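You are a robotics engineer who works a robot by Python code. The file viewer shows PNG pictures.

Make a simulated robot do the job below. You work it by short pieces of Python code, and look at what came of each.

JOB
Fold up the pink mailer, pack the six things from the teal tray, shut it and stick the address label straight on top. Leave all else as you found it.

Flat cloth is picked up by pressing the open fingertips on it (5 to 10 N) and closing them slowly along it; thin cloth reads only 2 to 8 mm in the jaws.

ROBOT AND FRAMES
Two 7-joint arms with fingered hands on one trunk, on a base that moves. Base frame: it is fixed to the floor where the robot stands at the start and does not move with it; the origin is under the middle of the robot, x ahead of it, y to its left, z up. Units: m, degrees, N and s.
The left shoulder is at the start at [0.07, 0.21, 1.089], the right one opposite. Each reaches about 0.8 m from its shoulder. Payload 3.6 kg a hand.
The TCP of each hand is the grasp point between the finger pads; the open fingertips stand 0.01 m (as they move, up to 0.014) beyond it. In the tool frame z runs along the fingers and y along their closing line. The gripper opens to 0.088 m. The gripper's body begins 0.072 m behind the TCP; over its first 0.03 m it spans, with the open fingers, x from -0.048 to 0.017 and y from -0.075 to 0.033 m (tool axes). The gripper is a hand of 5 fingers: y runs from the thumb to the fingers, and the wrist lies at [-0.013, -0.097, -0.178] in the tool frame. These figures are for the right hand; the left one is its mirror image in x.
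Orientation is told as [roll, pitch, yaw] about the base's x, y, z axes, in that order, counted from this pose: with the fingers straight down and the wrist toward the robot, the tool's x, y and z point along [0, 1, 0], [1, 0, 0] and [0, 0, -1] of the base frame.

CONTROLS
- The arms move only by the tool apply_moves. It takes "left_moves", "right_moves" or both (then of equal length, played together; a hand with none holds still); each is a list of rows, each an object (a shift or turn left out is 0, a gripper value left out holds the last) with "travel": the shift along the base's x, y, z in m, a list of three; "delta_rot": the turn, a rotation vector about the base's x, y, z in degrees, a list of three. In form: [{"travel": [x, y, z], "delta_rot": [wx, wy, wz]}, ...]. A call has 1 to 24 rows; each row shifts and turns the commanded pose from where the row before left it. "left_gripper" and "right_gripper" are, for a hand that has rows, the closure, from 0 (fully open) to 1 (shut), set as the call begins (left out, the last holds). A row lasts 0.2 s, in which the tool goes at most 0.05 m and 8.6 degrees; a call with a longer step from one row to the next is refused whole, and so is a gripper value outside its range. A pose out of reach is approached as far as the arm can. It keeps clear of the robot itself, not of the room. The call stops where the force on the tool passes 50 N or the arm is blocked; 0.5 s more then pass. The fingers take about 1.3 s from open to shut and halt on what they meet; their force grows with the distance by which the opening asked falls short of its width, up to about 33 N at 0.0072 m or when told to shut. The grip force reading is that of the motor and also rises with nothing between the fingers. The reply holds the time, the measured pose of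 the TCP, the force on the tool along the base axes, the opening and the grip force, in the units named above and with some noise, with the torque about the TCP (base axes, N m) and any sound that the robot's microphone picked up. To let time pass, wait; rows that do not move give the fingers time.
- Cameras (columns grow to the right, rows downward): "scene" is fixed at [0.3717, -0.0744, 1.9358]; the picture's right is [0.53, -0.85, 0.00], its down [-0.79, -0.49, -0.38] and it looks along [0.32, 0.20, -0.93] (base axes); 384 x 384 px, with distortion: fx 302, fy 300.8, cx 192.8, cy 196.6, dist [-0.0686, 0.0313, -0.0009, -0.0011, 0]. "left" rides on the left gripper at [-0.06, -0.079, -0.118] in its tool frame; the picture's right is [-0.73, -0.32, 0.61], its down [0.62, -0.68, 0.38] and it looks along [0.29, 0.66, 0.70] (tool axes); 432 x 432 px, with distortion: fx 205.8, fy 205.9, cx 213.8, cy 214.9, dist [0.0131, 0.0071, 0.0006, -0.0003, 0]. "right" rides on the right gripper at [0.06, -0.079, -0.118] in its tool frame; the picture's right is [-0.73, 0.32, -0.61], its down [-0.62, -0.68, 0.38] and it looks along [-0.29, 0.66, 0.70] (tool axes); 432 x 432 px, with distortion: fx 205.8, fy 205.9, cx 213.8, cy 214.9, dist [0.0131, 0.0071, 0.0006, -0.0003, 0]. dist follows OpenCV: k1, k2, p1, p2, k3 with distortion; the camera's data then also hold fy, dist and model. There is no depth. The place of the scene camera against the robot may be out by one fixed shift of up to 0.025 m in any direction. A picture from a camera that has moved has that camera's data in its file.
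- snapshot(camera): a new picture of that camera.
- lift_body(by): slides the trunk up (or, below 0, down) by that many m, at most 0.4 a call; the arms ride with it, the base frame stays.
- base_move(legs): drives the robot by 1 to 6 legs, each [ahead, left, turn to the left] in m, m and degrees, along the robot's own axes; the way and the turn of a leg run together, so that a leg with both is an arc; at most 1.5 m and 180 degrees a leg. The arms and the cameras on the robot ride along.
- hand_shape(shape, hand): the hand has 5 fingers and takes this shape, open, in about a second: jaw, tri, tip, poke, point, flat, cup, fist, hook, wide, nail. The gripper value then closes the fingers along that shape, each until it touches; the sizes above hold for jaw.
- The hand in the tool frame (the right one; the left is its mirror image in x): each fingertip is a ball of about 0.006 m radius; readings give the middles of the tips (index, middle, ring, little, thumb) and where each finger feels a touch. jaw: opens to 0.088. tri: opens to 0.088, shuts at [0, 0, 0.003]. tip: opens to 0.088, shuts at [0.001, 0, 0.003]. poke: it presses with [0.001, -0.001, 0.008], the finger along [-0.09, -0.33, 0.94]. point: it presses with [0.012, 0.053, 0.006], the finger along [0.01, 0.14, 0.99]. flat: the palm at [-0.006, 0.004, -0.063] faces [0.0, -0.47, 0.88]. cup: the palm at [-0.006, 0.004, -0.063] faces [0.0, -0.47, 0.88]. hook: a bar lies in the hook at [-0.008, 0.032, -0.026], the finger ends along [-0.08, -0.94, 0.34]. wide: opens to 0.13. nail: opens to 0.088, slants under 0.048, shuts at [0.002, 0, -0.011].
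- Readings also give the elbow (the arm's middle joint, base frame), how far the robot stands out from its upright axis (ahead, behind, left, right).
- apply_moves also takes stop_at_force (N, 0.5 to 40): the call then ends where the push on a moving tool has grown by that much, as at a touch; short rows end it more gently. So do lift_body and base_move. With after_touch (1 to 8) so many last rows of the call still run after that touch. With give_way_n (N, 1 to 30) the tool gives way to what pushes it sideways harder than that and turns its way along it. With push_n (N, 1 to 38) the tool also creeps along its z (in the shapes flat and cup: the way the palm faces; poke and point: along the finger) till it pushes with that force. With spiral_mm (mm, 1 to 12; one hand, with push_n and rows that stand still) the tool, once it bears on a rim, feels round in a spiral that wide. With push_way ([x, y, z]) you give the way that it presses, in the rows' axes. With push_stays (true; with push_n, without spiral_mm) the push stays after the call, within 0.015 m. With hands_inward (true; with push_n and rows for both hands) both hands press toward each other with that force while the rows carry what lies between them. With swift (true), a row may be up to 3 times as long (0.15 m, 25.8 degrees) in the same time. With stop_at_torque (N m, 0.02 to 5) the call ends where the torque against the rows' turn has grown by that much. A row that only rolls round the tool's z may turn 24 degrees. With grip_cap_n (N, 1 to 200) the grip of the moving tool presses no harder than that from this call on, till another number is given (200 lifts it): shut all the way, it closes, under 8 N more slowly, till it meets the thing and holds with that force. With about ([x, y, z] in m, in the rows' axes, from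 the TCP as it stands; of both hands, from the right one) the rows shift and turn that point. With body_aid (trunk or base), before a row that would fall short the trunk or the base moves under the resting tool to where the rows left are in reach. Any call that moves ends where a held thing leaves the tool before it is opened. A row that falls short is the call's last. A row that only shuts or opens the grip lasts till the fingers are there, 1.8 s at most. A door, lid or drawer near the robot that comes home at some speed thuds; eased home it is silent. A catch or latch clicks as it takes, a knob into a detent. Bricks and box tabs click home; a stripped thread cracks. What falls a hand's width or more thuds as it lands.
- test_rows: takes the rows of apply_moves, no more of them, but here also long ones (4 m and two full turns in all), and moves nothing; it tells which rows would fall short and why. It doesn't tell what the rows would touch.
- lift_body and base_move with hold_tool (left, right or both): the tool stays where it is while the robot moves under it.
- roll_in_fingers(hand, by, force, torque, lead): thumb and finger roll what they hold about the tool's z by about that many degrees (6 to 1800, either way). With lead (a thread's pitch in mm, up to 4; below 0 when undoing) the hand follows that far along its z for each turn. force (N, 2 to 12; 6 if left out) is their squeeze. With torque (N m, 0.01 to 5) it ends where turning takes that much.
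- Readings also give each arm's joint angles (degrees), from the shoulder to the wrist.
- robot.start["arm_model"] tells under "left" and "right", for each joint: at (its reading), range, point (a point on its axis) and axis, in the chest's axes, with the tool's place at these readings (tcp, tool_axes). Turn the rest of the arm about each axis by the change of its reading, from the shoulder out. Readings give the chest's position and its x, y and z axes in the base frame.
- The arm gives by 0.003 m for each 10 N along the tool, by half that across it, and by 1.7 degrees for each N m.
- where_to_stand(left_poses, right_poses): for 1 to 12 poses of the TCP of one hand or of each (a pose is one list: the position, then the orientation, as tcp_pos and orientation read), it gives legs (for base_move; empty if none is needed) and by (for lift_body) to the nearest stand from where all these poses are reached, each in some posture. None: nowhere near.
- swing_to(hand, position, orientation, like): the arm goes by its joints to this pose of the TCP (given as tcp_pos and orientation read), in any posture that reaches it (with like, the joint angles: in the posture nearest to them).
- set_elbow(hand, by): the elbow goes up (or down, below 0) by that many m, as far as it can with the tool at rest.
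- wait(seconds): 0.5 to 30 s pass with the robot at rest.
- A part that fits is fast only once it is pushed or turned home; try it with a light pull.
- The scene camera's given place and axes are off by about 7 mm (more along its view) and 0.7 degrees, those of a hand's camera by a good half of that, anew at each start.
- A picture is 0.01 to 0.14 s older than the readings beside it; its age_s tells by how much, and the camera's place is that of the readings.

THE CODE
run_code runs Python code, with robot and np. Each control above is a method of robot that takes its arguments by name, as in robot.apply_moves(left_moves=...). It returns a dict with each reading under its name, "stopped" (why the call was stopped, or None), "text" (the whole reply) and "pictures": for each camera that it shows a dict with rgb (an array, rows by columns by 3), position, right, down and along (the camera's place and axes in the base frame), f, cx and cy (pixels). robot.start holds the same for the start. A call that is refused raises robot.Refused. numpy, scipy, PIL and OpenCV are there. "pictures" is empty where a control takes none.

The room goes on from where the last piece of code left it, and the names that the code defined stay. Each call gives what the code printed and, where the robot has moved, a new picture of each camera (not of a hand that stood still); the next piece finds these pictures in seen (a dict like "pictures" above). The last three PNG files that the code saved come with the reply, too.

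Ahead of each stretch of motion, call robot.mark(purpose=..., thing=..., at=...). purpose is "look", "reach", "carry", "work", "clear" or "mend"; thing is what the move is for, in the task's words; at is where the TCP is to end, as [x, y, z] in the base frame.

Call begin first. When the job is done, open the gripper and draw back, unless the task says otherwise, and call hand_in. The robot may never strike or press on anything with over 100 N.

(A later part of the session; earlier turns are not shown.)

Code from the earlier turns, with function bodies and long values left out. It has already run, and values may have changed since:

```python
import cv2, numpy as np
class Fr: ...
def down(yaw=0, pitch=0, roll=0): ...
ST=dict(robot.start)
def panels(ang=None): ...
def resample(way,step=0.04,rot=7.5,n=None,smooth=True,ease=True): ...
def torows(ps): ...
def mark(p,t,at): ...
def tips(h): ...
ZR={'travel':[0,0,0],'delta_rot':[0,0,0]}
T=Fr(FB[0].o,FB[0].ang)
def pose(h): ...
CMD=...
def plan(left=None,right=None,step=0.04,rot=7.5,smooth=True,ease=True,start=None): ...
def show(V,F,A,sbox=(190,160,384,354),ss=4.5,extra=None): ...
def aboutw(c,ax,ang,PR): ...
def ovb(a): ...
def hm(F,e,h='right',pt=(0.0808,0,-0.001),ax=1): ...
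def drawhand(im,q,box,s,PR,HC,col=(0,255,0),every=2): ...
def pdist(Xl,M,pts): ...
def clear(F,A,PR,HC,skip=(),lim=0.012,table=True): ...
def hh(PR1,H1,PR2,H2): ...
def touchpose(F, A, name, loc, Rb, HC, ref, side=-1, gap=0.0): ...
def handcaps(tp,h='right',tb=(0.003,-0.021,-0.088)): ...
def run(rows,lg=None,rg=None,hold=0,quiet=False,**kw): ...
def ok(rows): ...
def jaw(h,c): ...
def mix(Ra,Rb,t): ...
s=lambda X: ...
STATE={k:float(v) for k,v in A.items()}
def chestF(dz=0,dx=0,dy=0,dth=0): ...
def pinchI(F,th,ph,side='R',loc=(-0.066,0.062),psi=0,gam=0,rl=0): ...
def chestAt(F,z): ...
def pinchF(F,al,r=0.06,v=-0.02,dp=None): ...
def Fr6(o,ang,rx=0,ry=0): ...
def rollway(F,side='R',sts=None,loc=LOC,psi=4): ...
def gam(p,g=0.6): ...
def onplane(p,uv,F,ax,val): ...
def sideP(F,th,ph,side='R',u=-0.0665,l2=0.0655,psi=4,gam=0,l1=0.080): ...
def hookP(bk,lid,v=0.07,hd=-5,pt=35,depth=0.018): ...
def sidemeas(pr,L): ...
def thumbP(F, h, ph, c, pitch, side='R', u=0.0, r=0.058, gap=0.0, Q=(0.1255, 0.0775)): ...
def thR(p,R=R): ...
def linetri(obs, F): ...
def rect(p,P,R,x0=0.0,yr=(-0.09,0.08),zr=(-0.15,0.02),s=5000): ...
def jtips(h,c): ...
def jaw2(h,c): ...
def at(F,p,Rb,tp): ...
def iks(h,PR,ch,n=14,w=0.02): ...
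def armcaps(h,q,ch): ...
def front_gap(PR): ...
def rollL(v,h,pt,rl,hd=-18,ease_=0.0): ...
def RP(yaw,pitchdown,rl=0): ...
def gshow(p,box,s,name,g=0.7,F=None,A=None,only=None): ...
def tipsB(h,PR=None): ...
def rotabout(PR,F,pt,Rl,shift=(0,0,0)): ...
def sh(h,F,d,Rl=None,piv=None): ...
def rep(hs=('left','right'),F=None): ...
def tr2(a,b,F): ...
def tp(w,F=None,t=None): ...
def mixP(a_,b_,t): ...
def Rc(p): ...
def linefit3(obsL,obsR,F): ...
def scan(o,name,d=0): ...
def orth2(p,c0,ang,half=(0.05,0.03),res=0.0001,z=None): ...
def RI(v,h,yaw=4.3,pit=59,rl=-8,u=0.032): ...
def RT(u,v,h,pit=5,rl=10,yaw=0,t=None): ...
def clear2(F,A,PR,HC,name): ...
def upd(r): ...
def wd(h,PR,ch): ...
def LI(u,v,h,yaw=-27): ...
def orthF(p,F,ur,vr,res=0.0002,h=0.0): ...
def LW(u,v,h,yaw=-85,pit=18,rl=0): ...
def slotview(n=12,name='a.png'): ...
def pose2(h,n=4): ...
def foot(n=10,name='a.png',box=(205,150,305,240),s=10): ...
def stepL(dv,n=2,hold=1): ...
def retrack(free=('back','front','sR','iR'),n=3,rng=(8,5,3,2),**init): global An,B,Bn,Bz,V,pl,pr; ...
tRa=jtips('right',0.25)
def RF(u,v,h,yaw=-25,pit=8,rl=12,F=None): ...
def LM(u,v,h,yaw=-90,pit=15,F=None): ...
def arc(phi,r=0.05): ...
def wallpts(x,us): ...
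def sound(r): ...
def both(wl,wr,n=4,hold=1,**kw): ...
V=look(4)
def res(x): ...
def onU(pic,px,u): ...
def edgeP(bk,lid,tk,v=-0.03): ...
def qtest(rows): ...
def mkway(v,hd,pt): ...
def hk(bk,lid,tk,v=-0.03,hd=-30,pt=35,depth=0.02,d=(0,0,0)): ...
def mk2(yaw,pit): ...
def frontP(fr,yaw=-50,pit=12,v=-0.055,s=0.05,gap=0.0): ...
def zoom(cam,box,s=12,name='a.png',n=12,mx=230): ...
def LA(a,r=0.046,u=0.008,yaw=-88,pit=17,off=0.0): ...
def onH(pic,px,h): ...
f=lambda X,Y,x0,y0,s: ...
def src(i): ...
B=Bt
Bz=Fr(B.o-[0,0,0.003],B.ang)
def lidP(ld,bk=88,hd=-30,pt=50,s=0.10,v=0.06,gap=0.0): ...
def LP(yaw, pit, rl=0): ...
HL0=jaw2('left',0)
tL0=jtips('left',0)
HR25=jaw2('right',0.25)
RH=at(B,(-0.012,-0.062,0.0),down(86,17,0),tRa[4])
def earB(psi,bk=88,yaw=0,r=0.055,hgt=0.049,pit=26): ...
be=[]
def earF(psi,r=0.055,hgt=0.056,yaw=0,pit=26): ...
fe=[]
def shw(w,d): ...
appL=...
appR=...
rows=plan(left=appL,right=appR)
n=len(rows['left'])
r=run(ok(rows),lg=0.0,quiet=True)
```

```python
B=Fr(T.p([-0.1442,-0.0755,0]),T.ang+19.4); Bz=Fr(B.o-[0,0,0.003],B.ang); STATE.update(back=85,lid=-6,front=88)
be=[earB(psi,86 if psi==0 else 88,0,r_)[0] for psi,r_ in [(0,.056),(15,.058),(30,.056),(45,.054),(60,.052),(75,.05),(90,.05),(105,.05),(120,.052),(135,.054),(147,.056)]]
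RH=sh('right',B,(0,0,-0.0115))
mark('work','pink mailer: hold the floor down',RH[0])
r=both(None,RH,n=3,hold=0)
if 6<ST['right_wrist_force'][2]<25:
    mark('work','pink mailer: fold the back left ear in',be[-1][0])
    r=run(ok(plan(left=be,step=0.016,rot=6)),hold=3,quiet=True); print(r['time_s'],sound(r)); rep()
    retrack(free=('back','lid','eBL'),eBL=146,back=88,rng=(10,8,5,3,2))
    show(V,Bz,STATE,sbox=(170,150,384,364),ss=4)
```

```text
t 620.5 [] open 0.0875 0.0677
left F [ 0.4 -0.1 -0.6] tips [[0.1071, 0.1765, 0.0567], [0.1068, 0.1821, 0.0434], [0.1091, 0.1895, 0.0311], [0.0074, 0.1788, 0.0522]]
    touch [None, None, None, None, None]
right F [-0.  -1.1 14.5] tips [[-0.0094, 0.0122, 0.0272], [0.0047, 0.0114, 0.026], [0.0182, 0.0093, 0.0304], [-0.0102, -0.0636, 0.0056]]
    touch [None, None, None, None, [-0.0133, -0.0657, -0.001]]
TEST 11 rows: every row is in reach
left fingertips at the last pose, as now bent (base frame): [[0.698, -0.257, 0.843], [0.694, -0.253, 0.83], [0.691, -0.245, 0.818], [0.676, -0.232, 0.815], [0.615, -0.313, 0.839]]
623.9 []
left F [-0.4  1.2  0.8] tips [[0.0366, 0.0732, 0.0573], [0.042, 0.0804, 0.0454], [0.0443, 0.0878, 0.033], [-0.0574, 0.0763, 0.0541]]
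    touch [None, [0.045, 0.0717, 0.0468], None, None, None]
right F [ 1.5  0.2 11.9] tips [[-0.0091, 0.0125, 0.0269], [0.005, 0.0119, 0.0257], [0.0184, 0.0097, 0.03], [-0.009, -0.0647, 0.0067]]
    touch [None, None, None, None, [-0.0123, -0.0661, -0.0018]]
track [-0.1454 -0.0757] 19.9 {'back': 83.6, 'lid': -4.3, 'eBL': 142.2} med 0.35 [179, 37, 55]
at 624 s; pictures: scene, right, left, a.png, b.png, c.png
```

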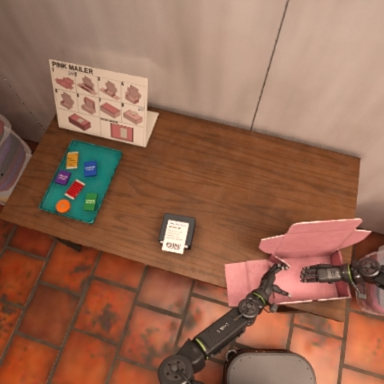

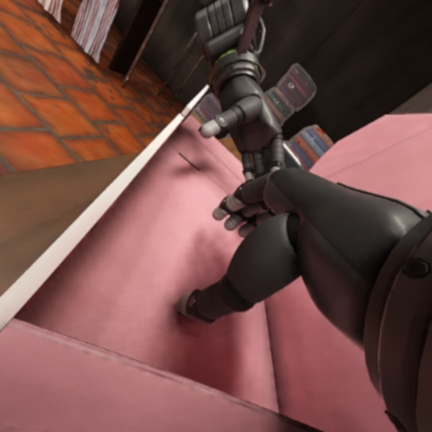

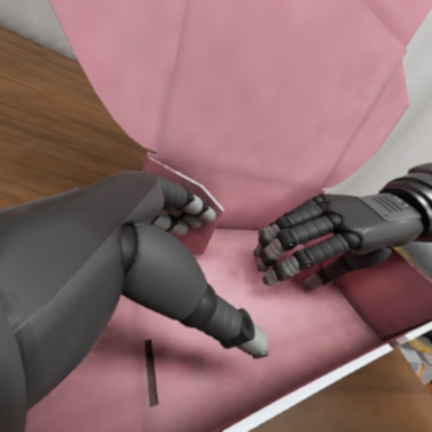

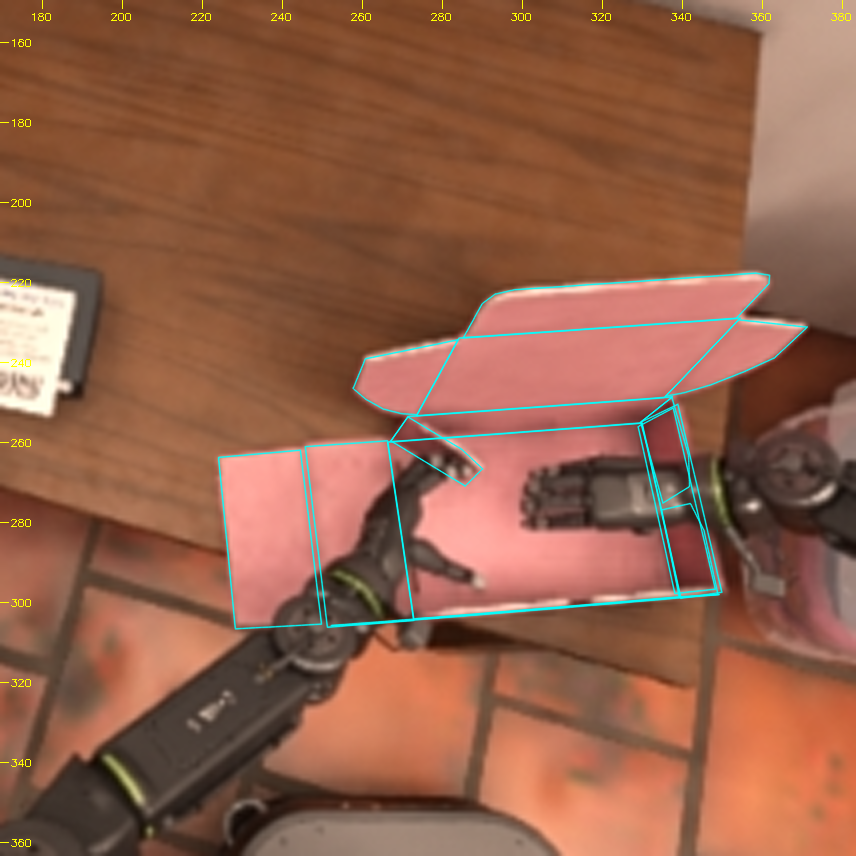

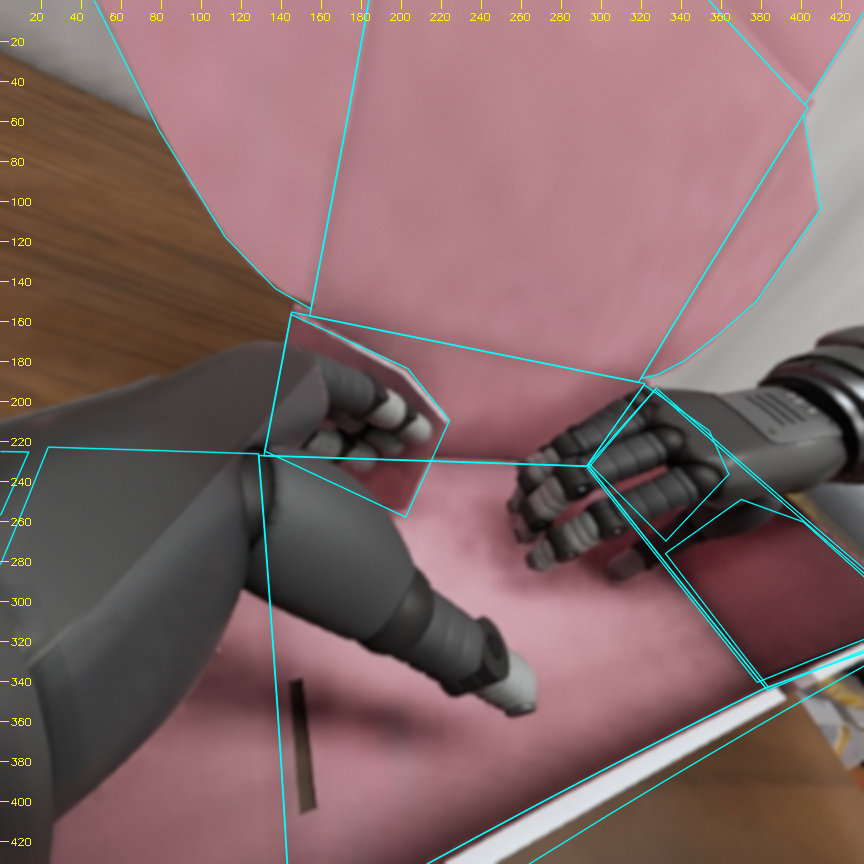

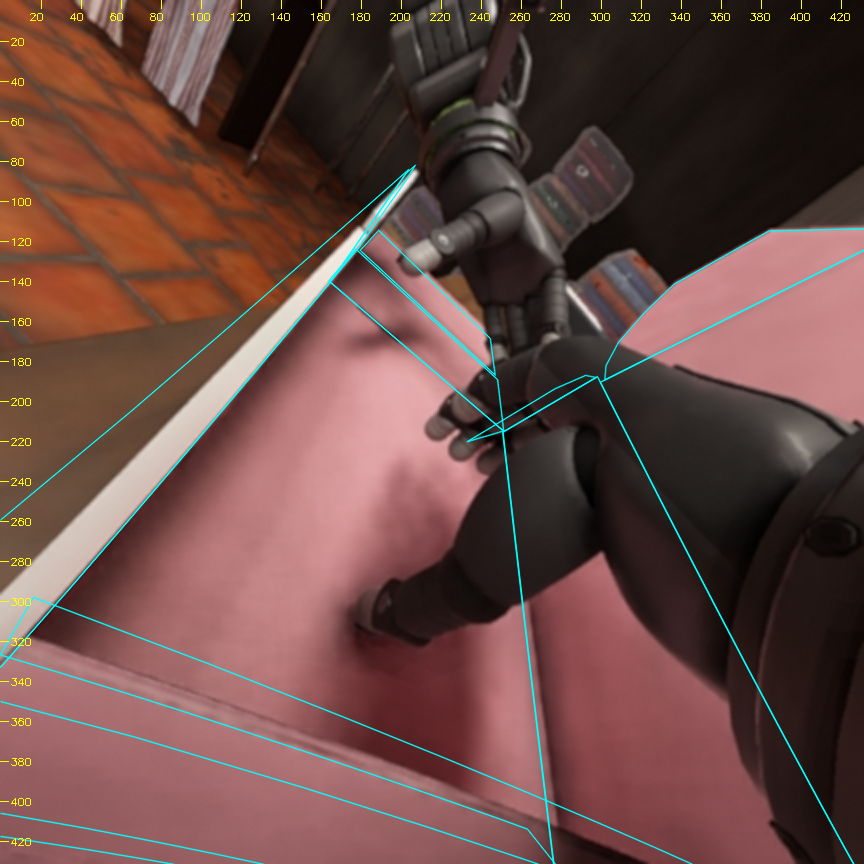

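```python
w0=sh('left',B,(0.006,-0.001,0)); w1=sh('left',B,(-0.004,0.05,0)); w2=sh('left',B,(-0.012,0.135,0.003))
rows=torows([CMD['left'],w0])+[ZR]*3+plan(left=[w1,w2],step=0.025,start={'left':w0})['left']
ok({'left':rows})
r=run({'left':rows},quiet=True); print(r['time_s'],sound(r)); rep()
retrack(free=('back','lid','eBL','front'),eBL=90,back=86,rng=(10,8,5,3,2))
show(V,Bz,STATE,sbox=(170,150,384,364),ss=4)
```

```text
TEST 11 rows: every row is in reach
left fingertips at the last pose, as now bent (base frame): [[0.605, -0.159, 0.846], [0.605, -0.151, 0.833], [0.602, -0.143, 0.821], [0.587, -0.129, 0.817], [0.526, -0.211, 0.842]]
627.5 []
left F [-0.4  0.9  0. ] tips [[0.0316, 0.2065, 0.0632], [0.0329, 0.2126, 0.0503], [0.0344, 0.2214, 0.0382], [-0.0674, 0.2107, 0.0593]]
    touch [None, None, None, None, None]
right F [ 1.2 -1.  12.6] tips [[-0.0083, 0.0117, 0.0263], [0.0057, 0.0109, 0.0251], [0.0192, 0.0086, 0.0295], [-0.009, -0.0656, 0.0064]]
    touch [None, None, None, None, [-0.0132, -0.0666, -0.0003]]
track [-0.1412 -0.0757] 20.6 {'back': 85.3, 'lid': -5.6, 'eBL': 77.0, 'front': 87.8} med 0.44 [179, 106, 76]
at 628 s; pictures: scene, left, a.png, b.png, c.png
```

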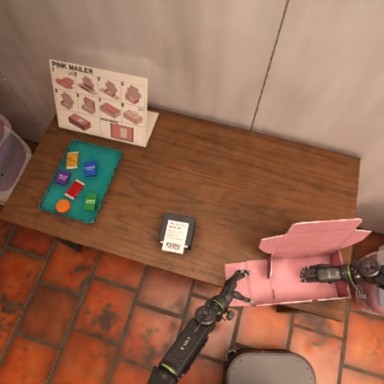

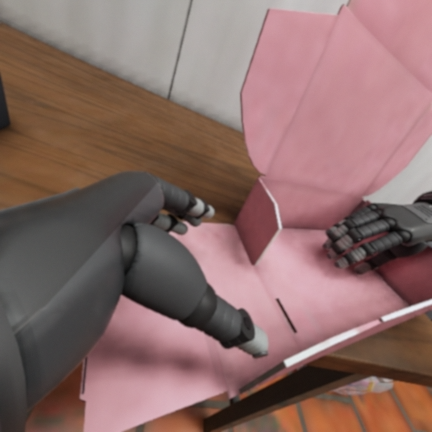

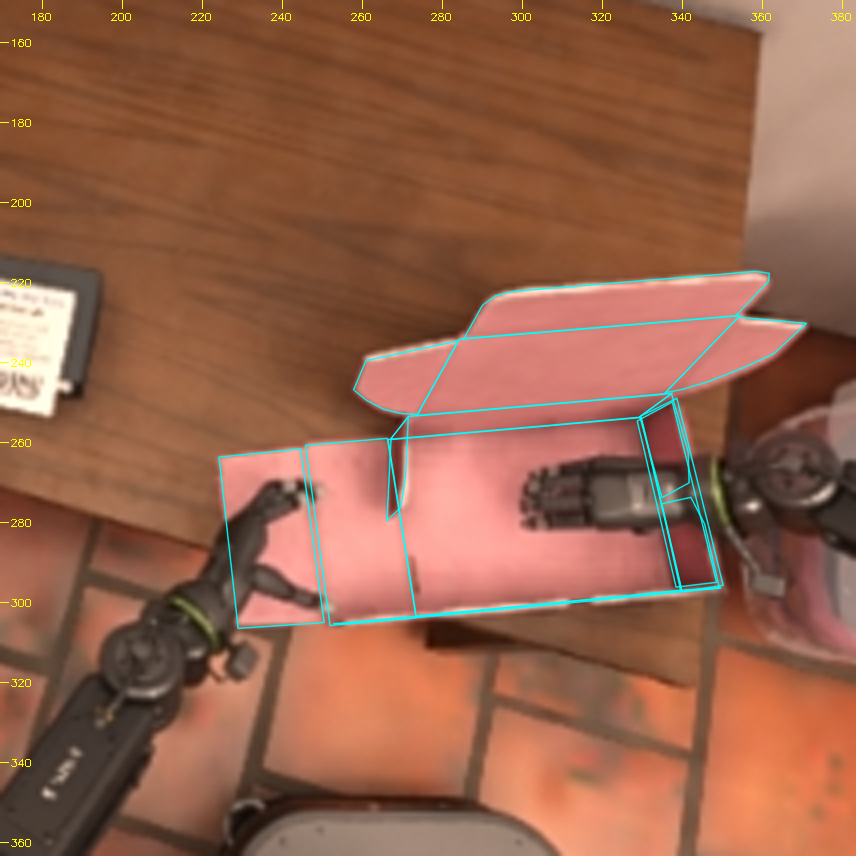

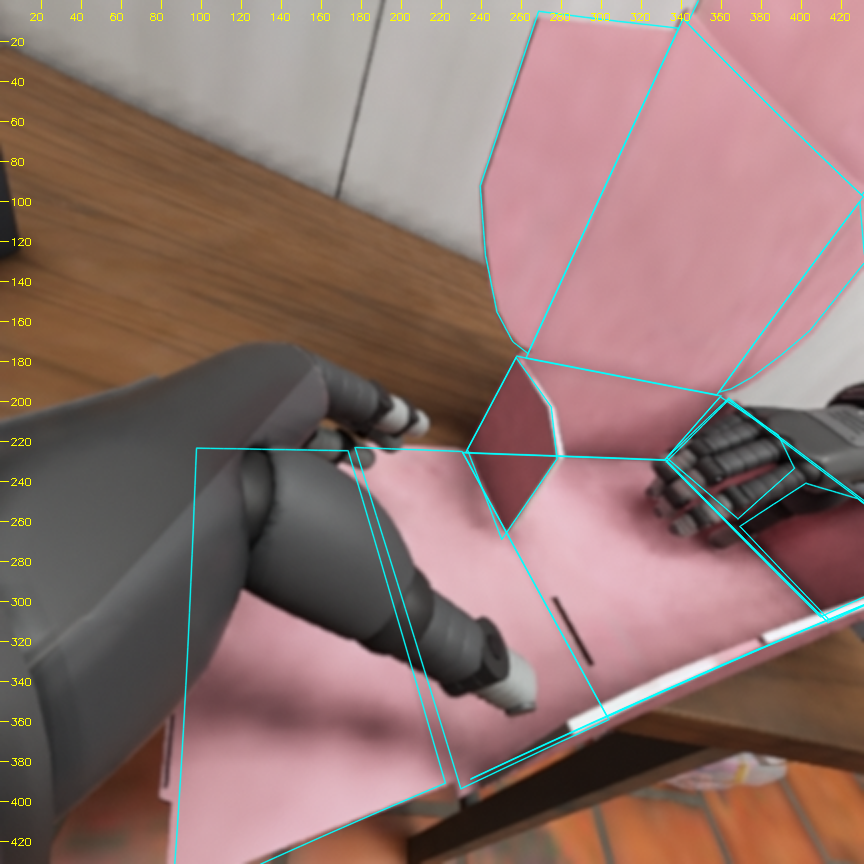

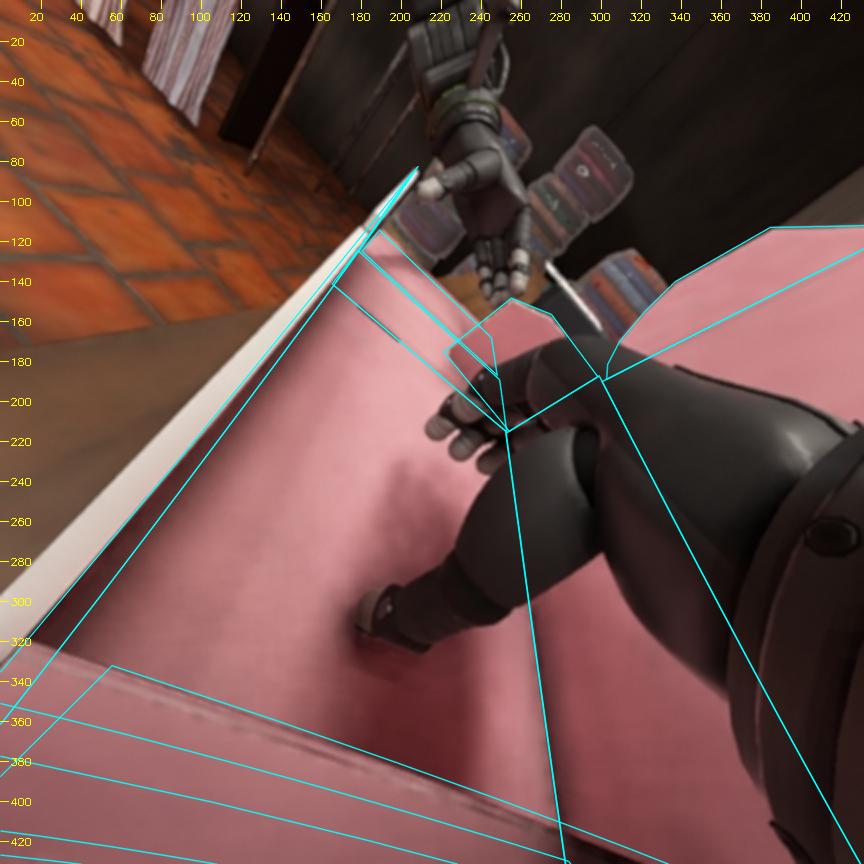

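```python
B=Fr(T.p([-0.1428,-0.0757,0]),T.ang+20.1); Bz=Fr(B.o-[0,0,0.003],B.ang)
fe=[earF(psi,r_)[0] for psi,r_ in [(0,.054),(15,.054),(30,.052),(45,.048),(60,.043),(75,.038),(90,.036),(105,.038),(120,.044)]]
def Lth(u,v,h=0.055): return at(B,(u,v,h),LP(0,26),tL0[4])
fe+=[Lth(-0.043,0.090),Lth(-0.049,0.076),Lth(-0.051,0.067)]
for w in fe[-4:]:
    best=[]
    for e in ('eFL','eBL'):
        for psi in range(80,180):
            M,pts=panels({**STATE,e:psi})[e]; d,q_=pdist(Bz.inv(w[0]+HL0[0]@w[1].T),M,pts); d=d-HL0[1]-0.001
            if d.min()>0: best.append((e,psi,str(HL0[2][d.argmin()]),(q_[d.argmin(),:2]*1000).round().tolist())); break
    print(tp(w,B,tL0)[[0,4]].round(3).tolist(),best,clear(Bz,STATE,w,HL0,skip=('eFL','eBL')),hh(w,HL0,pose('right'),HR25))
app=[Lth(-0.080,0.219,0.058),Lth(-0.099,0.212,0.056),shw(fe[0],(-0.005,0.003,0))]
print(qtest(plan(left=app+fe)))
```

```text
[[0.06, 0.105, 0.058], [-0.039, 0.108, 0.054]] [('eFL', 120, 't0', [-54.0, 46.0]), ('eBL', 138, 'f0', [59.0, 30.0])] {} (86, 't0', 'f0m')
[[0.056, 0.087, 0.059], [-0.043, 0.09, 0.055]] [('eFL', 140, 't0', [-56.0, 52.0]), ('eBL', 150, 'f0', [60.0, 45.0])] {} (70, 't0', 'f0m')
[[0.05, 0.073, 0.059], [-0.049, 0.076, 0.055]] [('eFL', 80, 'tb', [-89.0, 53.0]), ('eBL', 151, 'f0', [59.0, 60.0])] {} (60, 't0', 'f0m')
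[[0.048, 0.064, 0.059], [-0.051, 0.067, 0.055]] [('eFL', 80, 'tb', [-93.0, 54.0]), ('eBL', 154, 'f0', [59.0, 69.0])] {} (51, 'f0', 'f2m')
every row is in reach
at 628 s; pictures: scene
```

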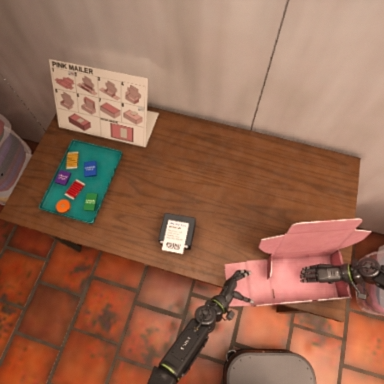

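```python
fe[-1]=Lth(-0.056,0.068,0.053)
rows=plan(left=app,step=0.02)['left']+plan(left=fe,step=0.016,rot=6,start={'left':app[-1]})['left']
ok({'left':rows})
mark('work','pink mailer: fold the front left ear in',fe[-1][0])
r=run({'left':rows},hold=2,quiet=True); print(r['time_s'],sound(r)); rep()
retrack(free=('back','eBL','eFL','front'),eBL=148,eFL=158,rng=(10,8,5,3,2))
show(V,Bz,STATE,sbox=(230,230,330,330),ss=8)
```

```text
TEST 16 rows: every row is in reach
left fingertips at the last pose, as now bent (base frame): [[0.703, -0.267, 0.84], [0.701, -0.261, 0.827], [0.696, -0.253, 0.815], [0.681, -0.239, 0.811], [0.622, -0.322, 0.836]]
631.7 []
left F [0.6 0.7 1.1] tips [[0.0426, 0.0663, 0.0568], [0.0428, 0.0709, 0.0436], [0.0443, 0.0797, 0.0314], [-0.0557, 0.0686, 0.0539]]
    touch [[0.0485, 0.0604, 0.0575], None, None, None, [-0.0616, 0.0614, 0.0538]]
right F [ 1.6 -0.5 13.7] tips [[-0.0111, 0.0136, 0.0265], [0.003, 0.0128, 0.0253], [0.0165, 0.0105, 0.0297], [-0.0122, -0.0614, 0.0057]]
    touch [None, None, None, None, [-0.016, -0.0646, -0.0014]]
track [-0.1454 -0.0754] 19.9 {'back': 84.5, 'eBL': 156.0, 'eFL': 159.4, 'front': 92.0} med 0.33 [177, 80, 56]
at 637 s; pictures: scene, left, a.png, b.png, c.png
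```

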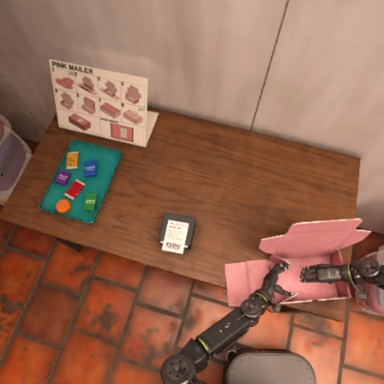

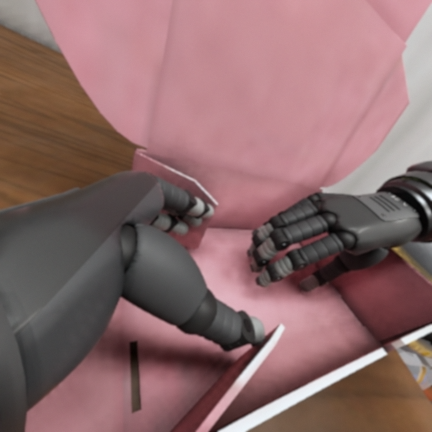

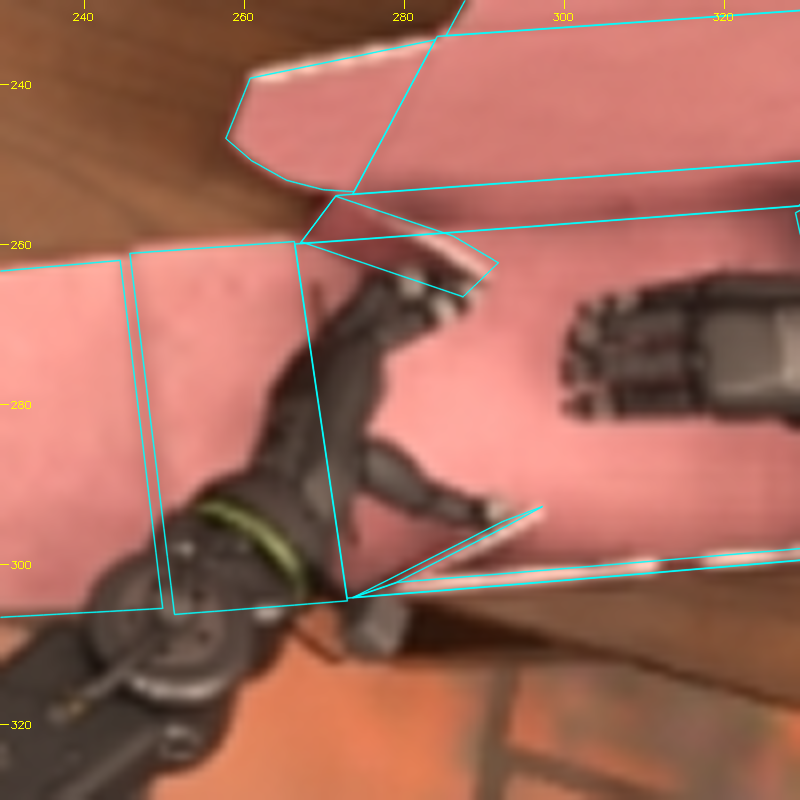

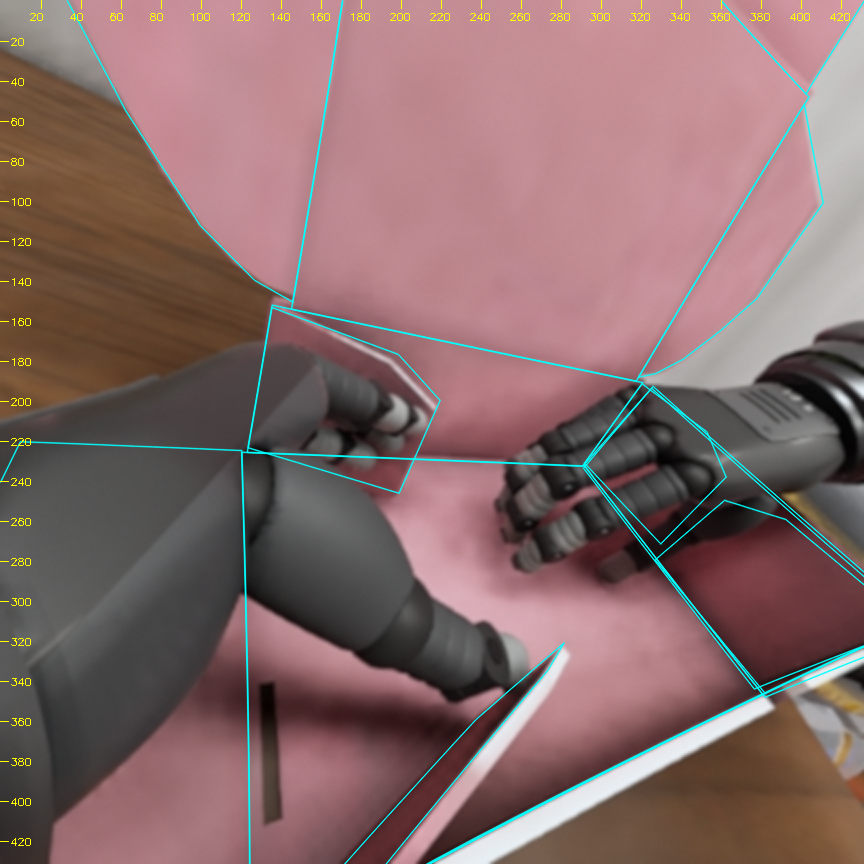

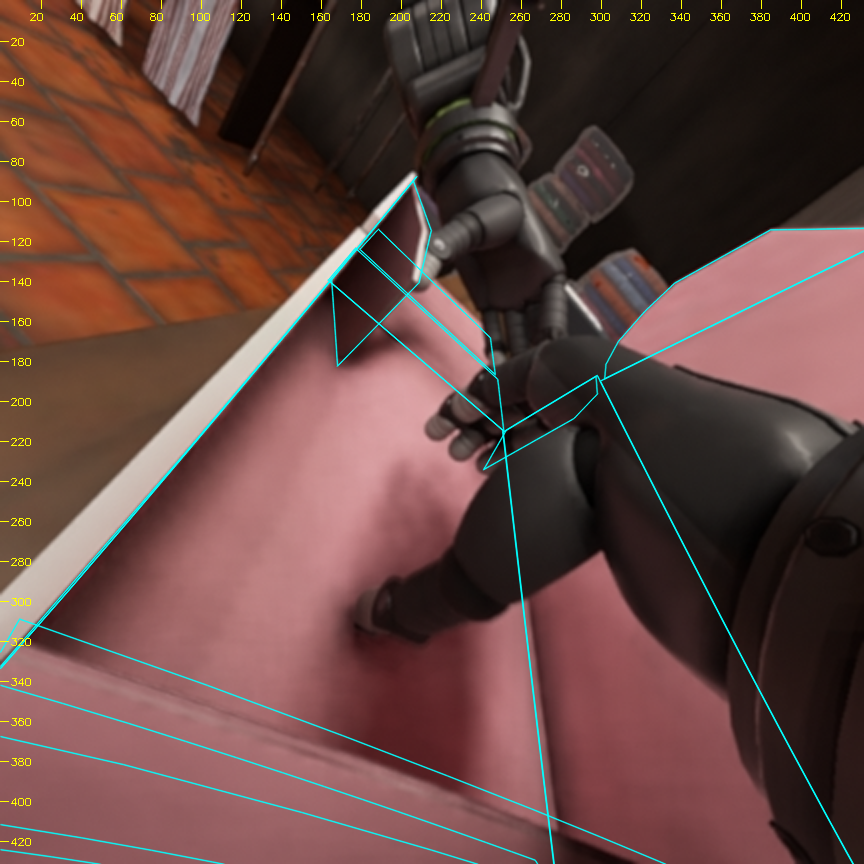

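```python
w0=sh('left',B,(0.016,0.001,0)); w1=sh('left',B,(0.004,0.05,0)); w2=sh('left',B,(-0.004,0.10,0.003))
rows=torows([CMD['left'],mixP(CMD['left'],w0,.5),w0])+[ZR]*4+plan(left=[w1,w2],step=0.022,start={'left':w0})['left']
ok({'left':rows})
r=run({'left':rows},quiet=True); print(r['time_s'],sound(r)); rep()
retrack(free=('back','eBL','eFL','front'),eBL=88,eFL=92,front=88,rng=(12,8,5,3,2))
show(V,Bz,STATE,sbox=(230,230,330,330),ss=8)
```

```text
TEST 12 rows: every row is in reach
left fingertips at the last pose, as now bent (base frame): [[0.643, -0.185, 0.844], [0.639, -0.182, 0.83], [0.634, -0.175, 0.818], [0.619, -0.161, 0.814], [0.564, -0.241, 0.84]]
641.9 []
left F [-0.8  0.4 -0.5] tips [[0.0413, 0.1618, 0.0599], [0.0406, 0.1673, 0.0457], [0.0421, 0.1761, 0.0335], [-0.0595, 0.165, 0.0557]]
    touch [None, None, None, None, None]
right F [ 1.3  1.1 13.6] tips [[-0.0077, 0.0136, 0.0268], [0.0064, 0.0128, 0.0256], [0.0199, 0.0105, 0.03], [-0.0097, -0.0632, 0.0062]]
    touch [None, None, None, None, [-0.0124, -0.0656, -0.0011]]
track [-0.1454 -0.0763] 20.1 {'back': 84.5, 'eBL': 87.6, 'eFL': 91.8, 'front': 90.6} med 0.49 [202, 86, 55]
at 647 s; pictures: scene, left, a.png, b.png, c.png
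```

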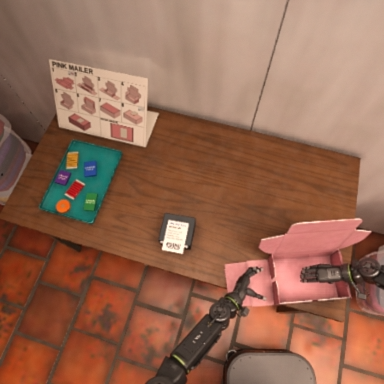

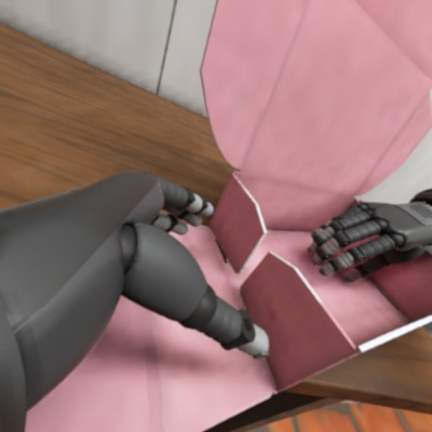

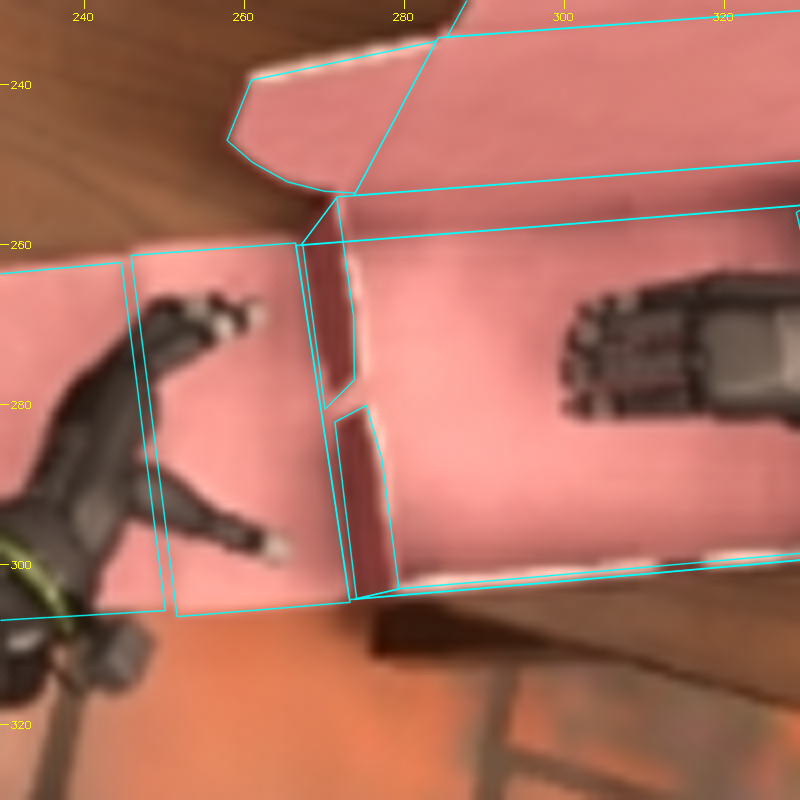

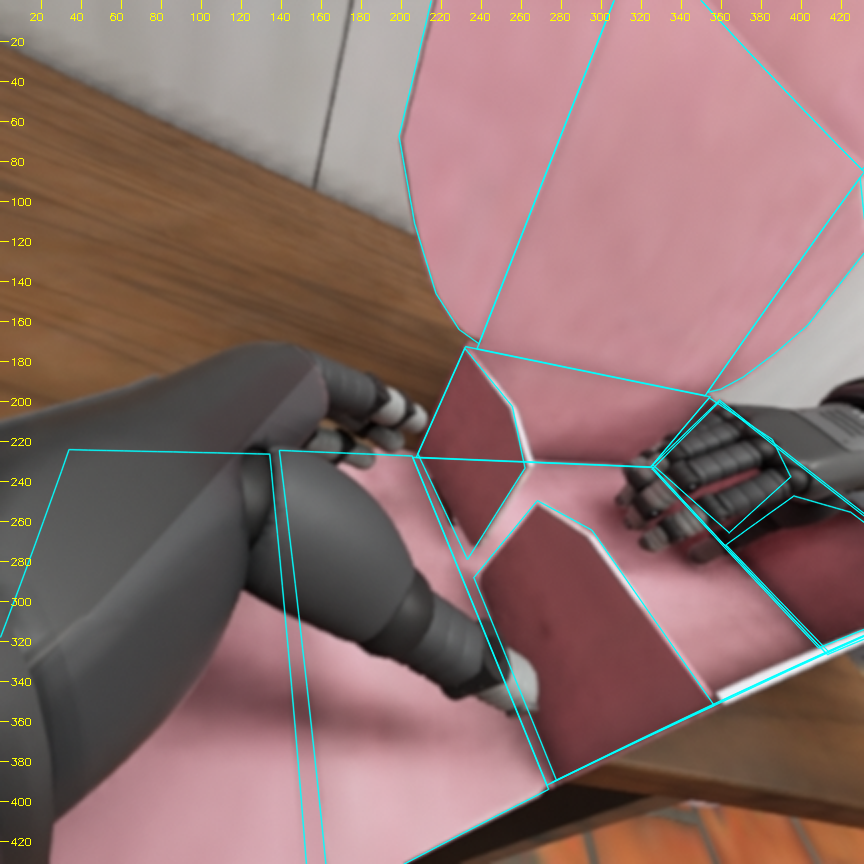

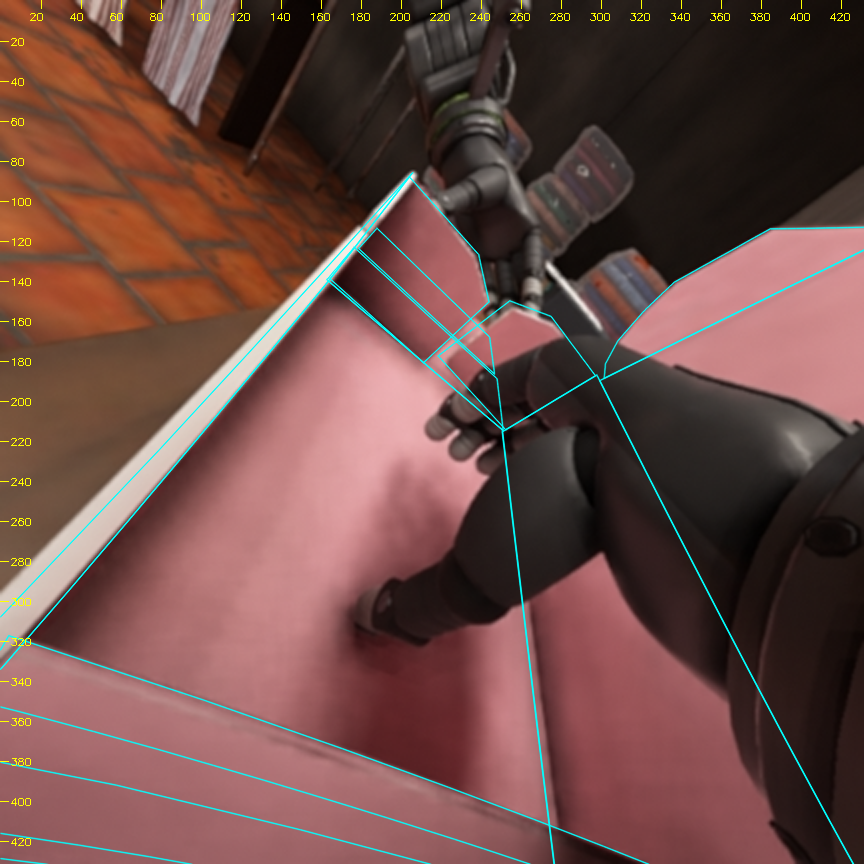

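```python
B=Fr(T.p([-0.144,-0.076,0]),T.ang+20.1); Bz=Fr(B.o-[0,0,0.003],B.ang); STATE.update(back=85.5,lid=-6,front=88,eBL=88,eFL=91)
HL25=jaw2('left',0.25); tL=jtips('left',0.25)
def liftP(th,ph,r,yaw,pit,rl,u=-0.052,gap=0.0):
    return touchpose(Bz,{**STATE,'sL':th,'iL':ph},'iL',(u,r),LP(yaw,pit,rl),HL25,tL[4],side=-1,gap=gap)
SCH=[(0,0,.047,76,10,0,-.056),(10,4,.047,76,10,0,-.056),(22,12,.046,75,10,2,-.055),(36,22,.046,71,9,7,-.054),(50,31,.045,64,8,14,-.052),(64,39,.044,54,7,22,-.05),(77,45,.043,43,7,28,-.048),(87,51,.042,33,7,28,-.046),(90,62,.04,35,8,21,-.044),(90,76,.038,37,10,13,-.042),(90,90,.036,36,14,7,-.041),(90,102,.034,34,18,3,-.04)]
LW_=[]
for th,ph,r_,yaw,pit,rl,u_ in SCH:
    w,c=liftP(th,ph,r_,yaw,pit,rl,u_); LW_.append(w); A_={**STATE,'sL':th,'iL':ph}
    print(th,ph,c,tp(w,B,tL)[[0,1,4]].round(3).tolist(),clear(Bz,A_,w,HL25,skip=('iL','sL'),lim=0.012),clear2(Bz,A_,w,HL25,'sL'),hh(w,HL25,pose('right'),HR25)[0])
s0=liftP(*SCH[0],gap=0.008)[0]
appL=[(B.p([-0.035,0.225,0.07]),mix(CMD['left'][1],s0[1],0.3)),at(B,(-0.105,0.245,0.035),B.R.T@mix(CMD['left'][1],s0[1],0.8),tL[4]),shw(s0,(-0.048,0.004,0.002)),shw(s0,(-0.015,0,0)),s0]
for i,w in enumerate(resample([CMD['left']]+appL,0.02,7)):
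    H_=jaw2('left',min(0.25,i*0.1)); print(tp(w,B,tL)[4].round(3),clear(Bz,STATE,w,H_))
print(qtest(plan(left=appL+LW_)))
```

```text
0 0 ('tm', array([-80.,  55.])) [[-0.036, 0.33, -0.014], [-0.037, 0.331, -0.028], [-0.056, 0.255, -0.019]] {} {} 238
10 4 ('tm', array([-80.,  57.])) [[-0.036, 0.331, 0.015], [-0.037, 0.332, 0.001], [-0.056, 0.256, 0.01]] {} {} 235
22 12 ('tm', array([-79.,  58.])) [[-0.033, 0.32, 0.048], [-0.035, 0.321, 0.035], [-0.055, 0.246, 0.046]] {} {} 224
36 22 ('t0', array([-53.,  46.])) [[-0.027, 0.296, 0.077], [-0.029, 0.295, 0.063], [-0.054, 0.223, 0.082]] {} {} 204
50 31 ('t0', array([-51.,  45.])) [[-0.017, 0.261, 0.091], [-0.019, 0.259, 0.077], [-0.052, 0.193, 0.105]] {} {} 180
64 39 ('t0', array([-49.,  44.])) [[-0.006, 0.217, 0.093], [-0.009, 0.214, 0.08], [-0.05, 0.158, 0.118]] {} {} 149
77 45 ('t0', array([-47.,  43.])) [[0.005, 0.174, 0.088], [-0.0, 0.17, 0.075], [-0.048, 0.126, 0.12]] {} {} 120
87 51 ('t0', array([-45.,  43.])) [[0.014, 0.139, 0.083], [0.009, 0.136, 0.07], [-0.046, 0.101, 0.115]] {'eBL': (5, 'f1'), 'eFL': (9, 'f2')} {'f0': 5, 'f1': 0, 'f2': 1} 95
90 62 ('t0', array([-43.,  41.])) [[0.018, 0.132, 0.083], [0.013, 0.13, 0.07], [-0.044, 0.091, 0.107]] {'eBL': (-1, 'f1'), 'eFL': (8, 'f2')} {'f0': 3, 'f1': -2, 'f2': 0} 82
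90 76 ('t0', array([-41.,  39.])) [[0.02, 0.131, 0.085], [0.017, 0.131, 0.071], [-0.042, 0.087, 0.097]] {'eBL': (0, 'f1')} {'f0': 4, 'f1': -1, 'f2': 2} 75
90 90 ('t0', array([-40.,  37.])) [[0.023, 0.129, 0.083], [0.021, 0.131, 0.069], [-0.041, 0.085, 0.088]] {'eBL': (-1, 'f1')} {'f0': 1, 'f1': -1, 'f2': 3} 71
90 102 ('f1', array([24., -7.])) [[0.026, 0.124, 0.096], [0.024, 0.127, 0.082], [-0.04, 0.082, 0.095]] {'eBL': (1, 'f2')} {'f1': -1, 'f2': 1} 69
[-0.048  0.167  0.056] {}
[-0.051  0.174  0.059] {}
[-0.057  0.187  0.064] {}
[-0.064  0.199  0.067] {}
[-0.071  0.209  0.068] {}
[-0.079  0.216  0.066] {}
[-0.086  0.223  0.063] {}
[-0.093  0.229  0.057] {}
[-0.099  0.235  0.05 ] {}
[-0.104  0.241  0.041] {}
[-0.106  0.247  0.029] {}
[-0.107  0.251  0.01 ] {}
[-0.108  0.255 -0.008] {}
[-0.104  0.259 -0.025] {}
[-0.085  0.257 -0.027] {}
[-0.066  0.255 -0.027] {'iL': (11, 't')}
[-0.056  0.255 -0.027] {'iL': (8, 'tm')}
every row is in reach
at 661 s; pictures: scene
```

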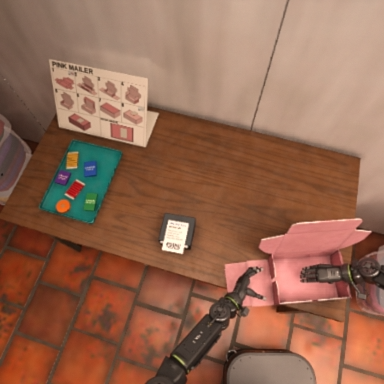

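```python
mark('reach','pink mailer: left side flap',s0[0])
r=run(ok(plan(left=appL,step=0.03,rot=8)),lg=0.25,quiet=True); print(r['time_s'],sound(r),r['left_opening'],r['left_joint angles']); rep()
retrack(free=('back','eBL','eFL','front'),rng=(8,5,3,2))
show(V,Bz,STATE,sbox=(200,220,330,350),ss=6)
```

```text
TEST 13 rows: every row is in reach
left fingertips at the last pose, as now bent (base frame): [[0.477, -0.088, 0.762], [0.476, -0.089, 0.747], [0.471, -0.09, 0.732], [0.455, -0.101, 0.724], [0.514, -0.181, 0.756]]
666.4 [] 0.0639 [-5.5, 36.0, -44.8, 98.2, 113.5, 70.8, 13.5]
left F [ 0.  -0.6 -0.8] tips [[-0.0334, 0.3289, -0.0249], [-0.0367, 0.3306, -0.0377], [-0.0404, 0.332, -0.0516], [-0.0541, 0.2539, -0.0291]]
    touch [None, None, None, None, None]
right F [ 0.3 -0.1 12.7] tips [[-0.0096, 0.0134, 0.0262], [0.0045, 0.0126, 0.025], [0.018, 0.0102, 0.0294], [-0.0111, -0.0627, 0.0064]]
    touch [None, None, None, None, [-0.0144, -0.065, -0.0014]]
track [-0.1462 -0.0758] 19.8 {'back': 84.7, 'eBL': 88.1, 'eFL': 90.9, 'front': 92.3} med 0.28 [216, 8, 66]
at 666 s; pictures: scene, left, a.png, b.png, c.png
```

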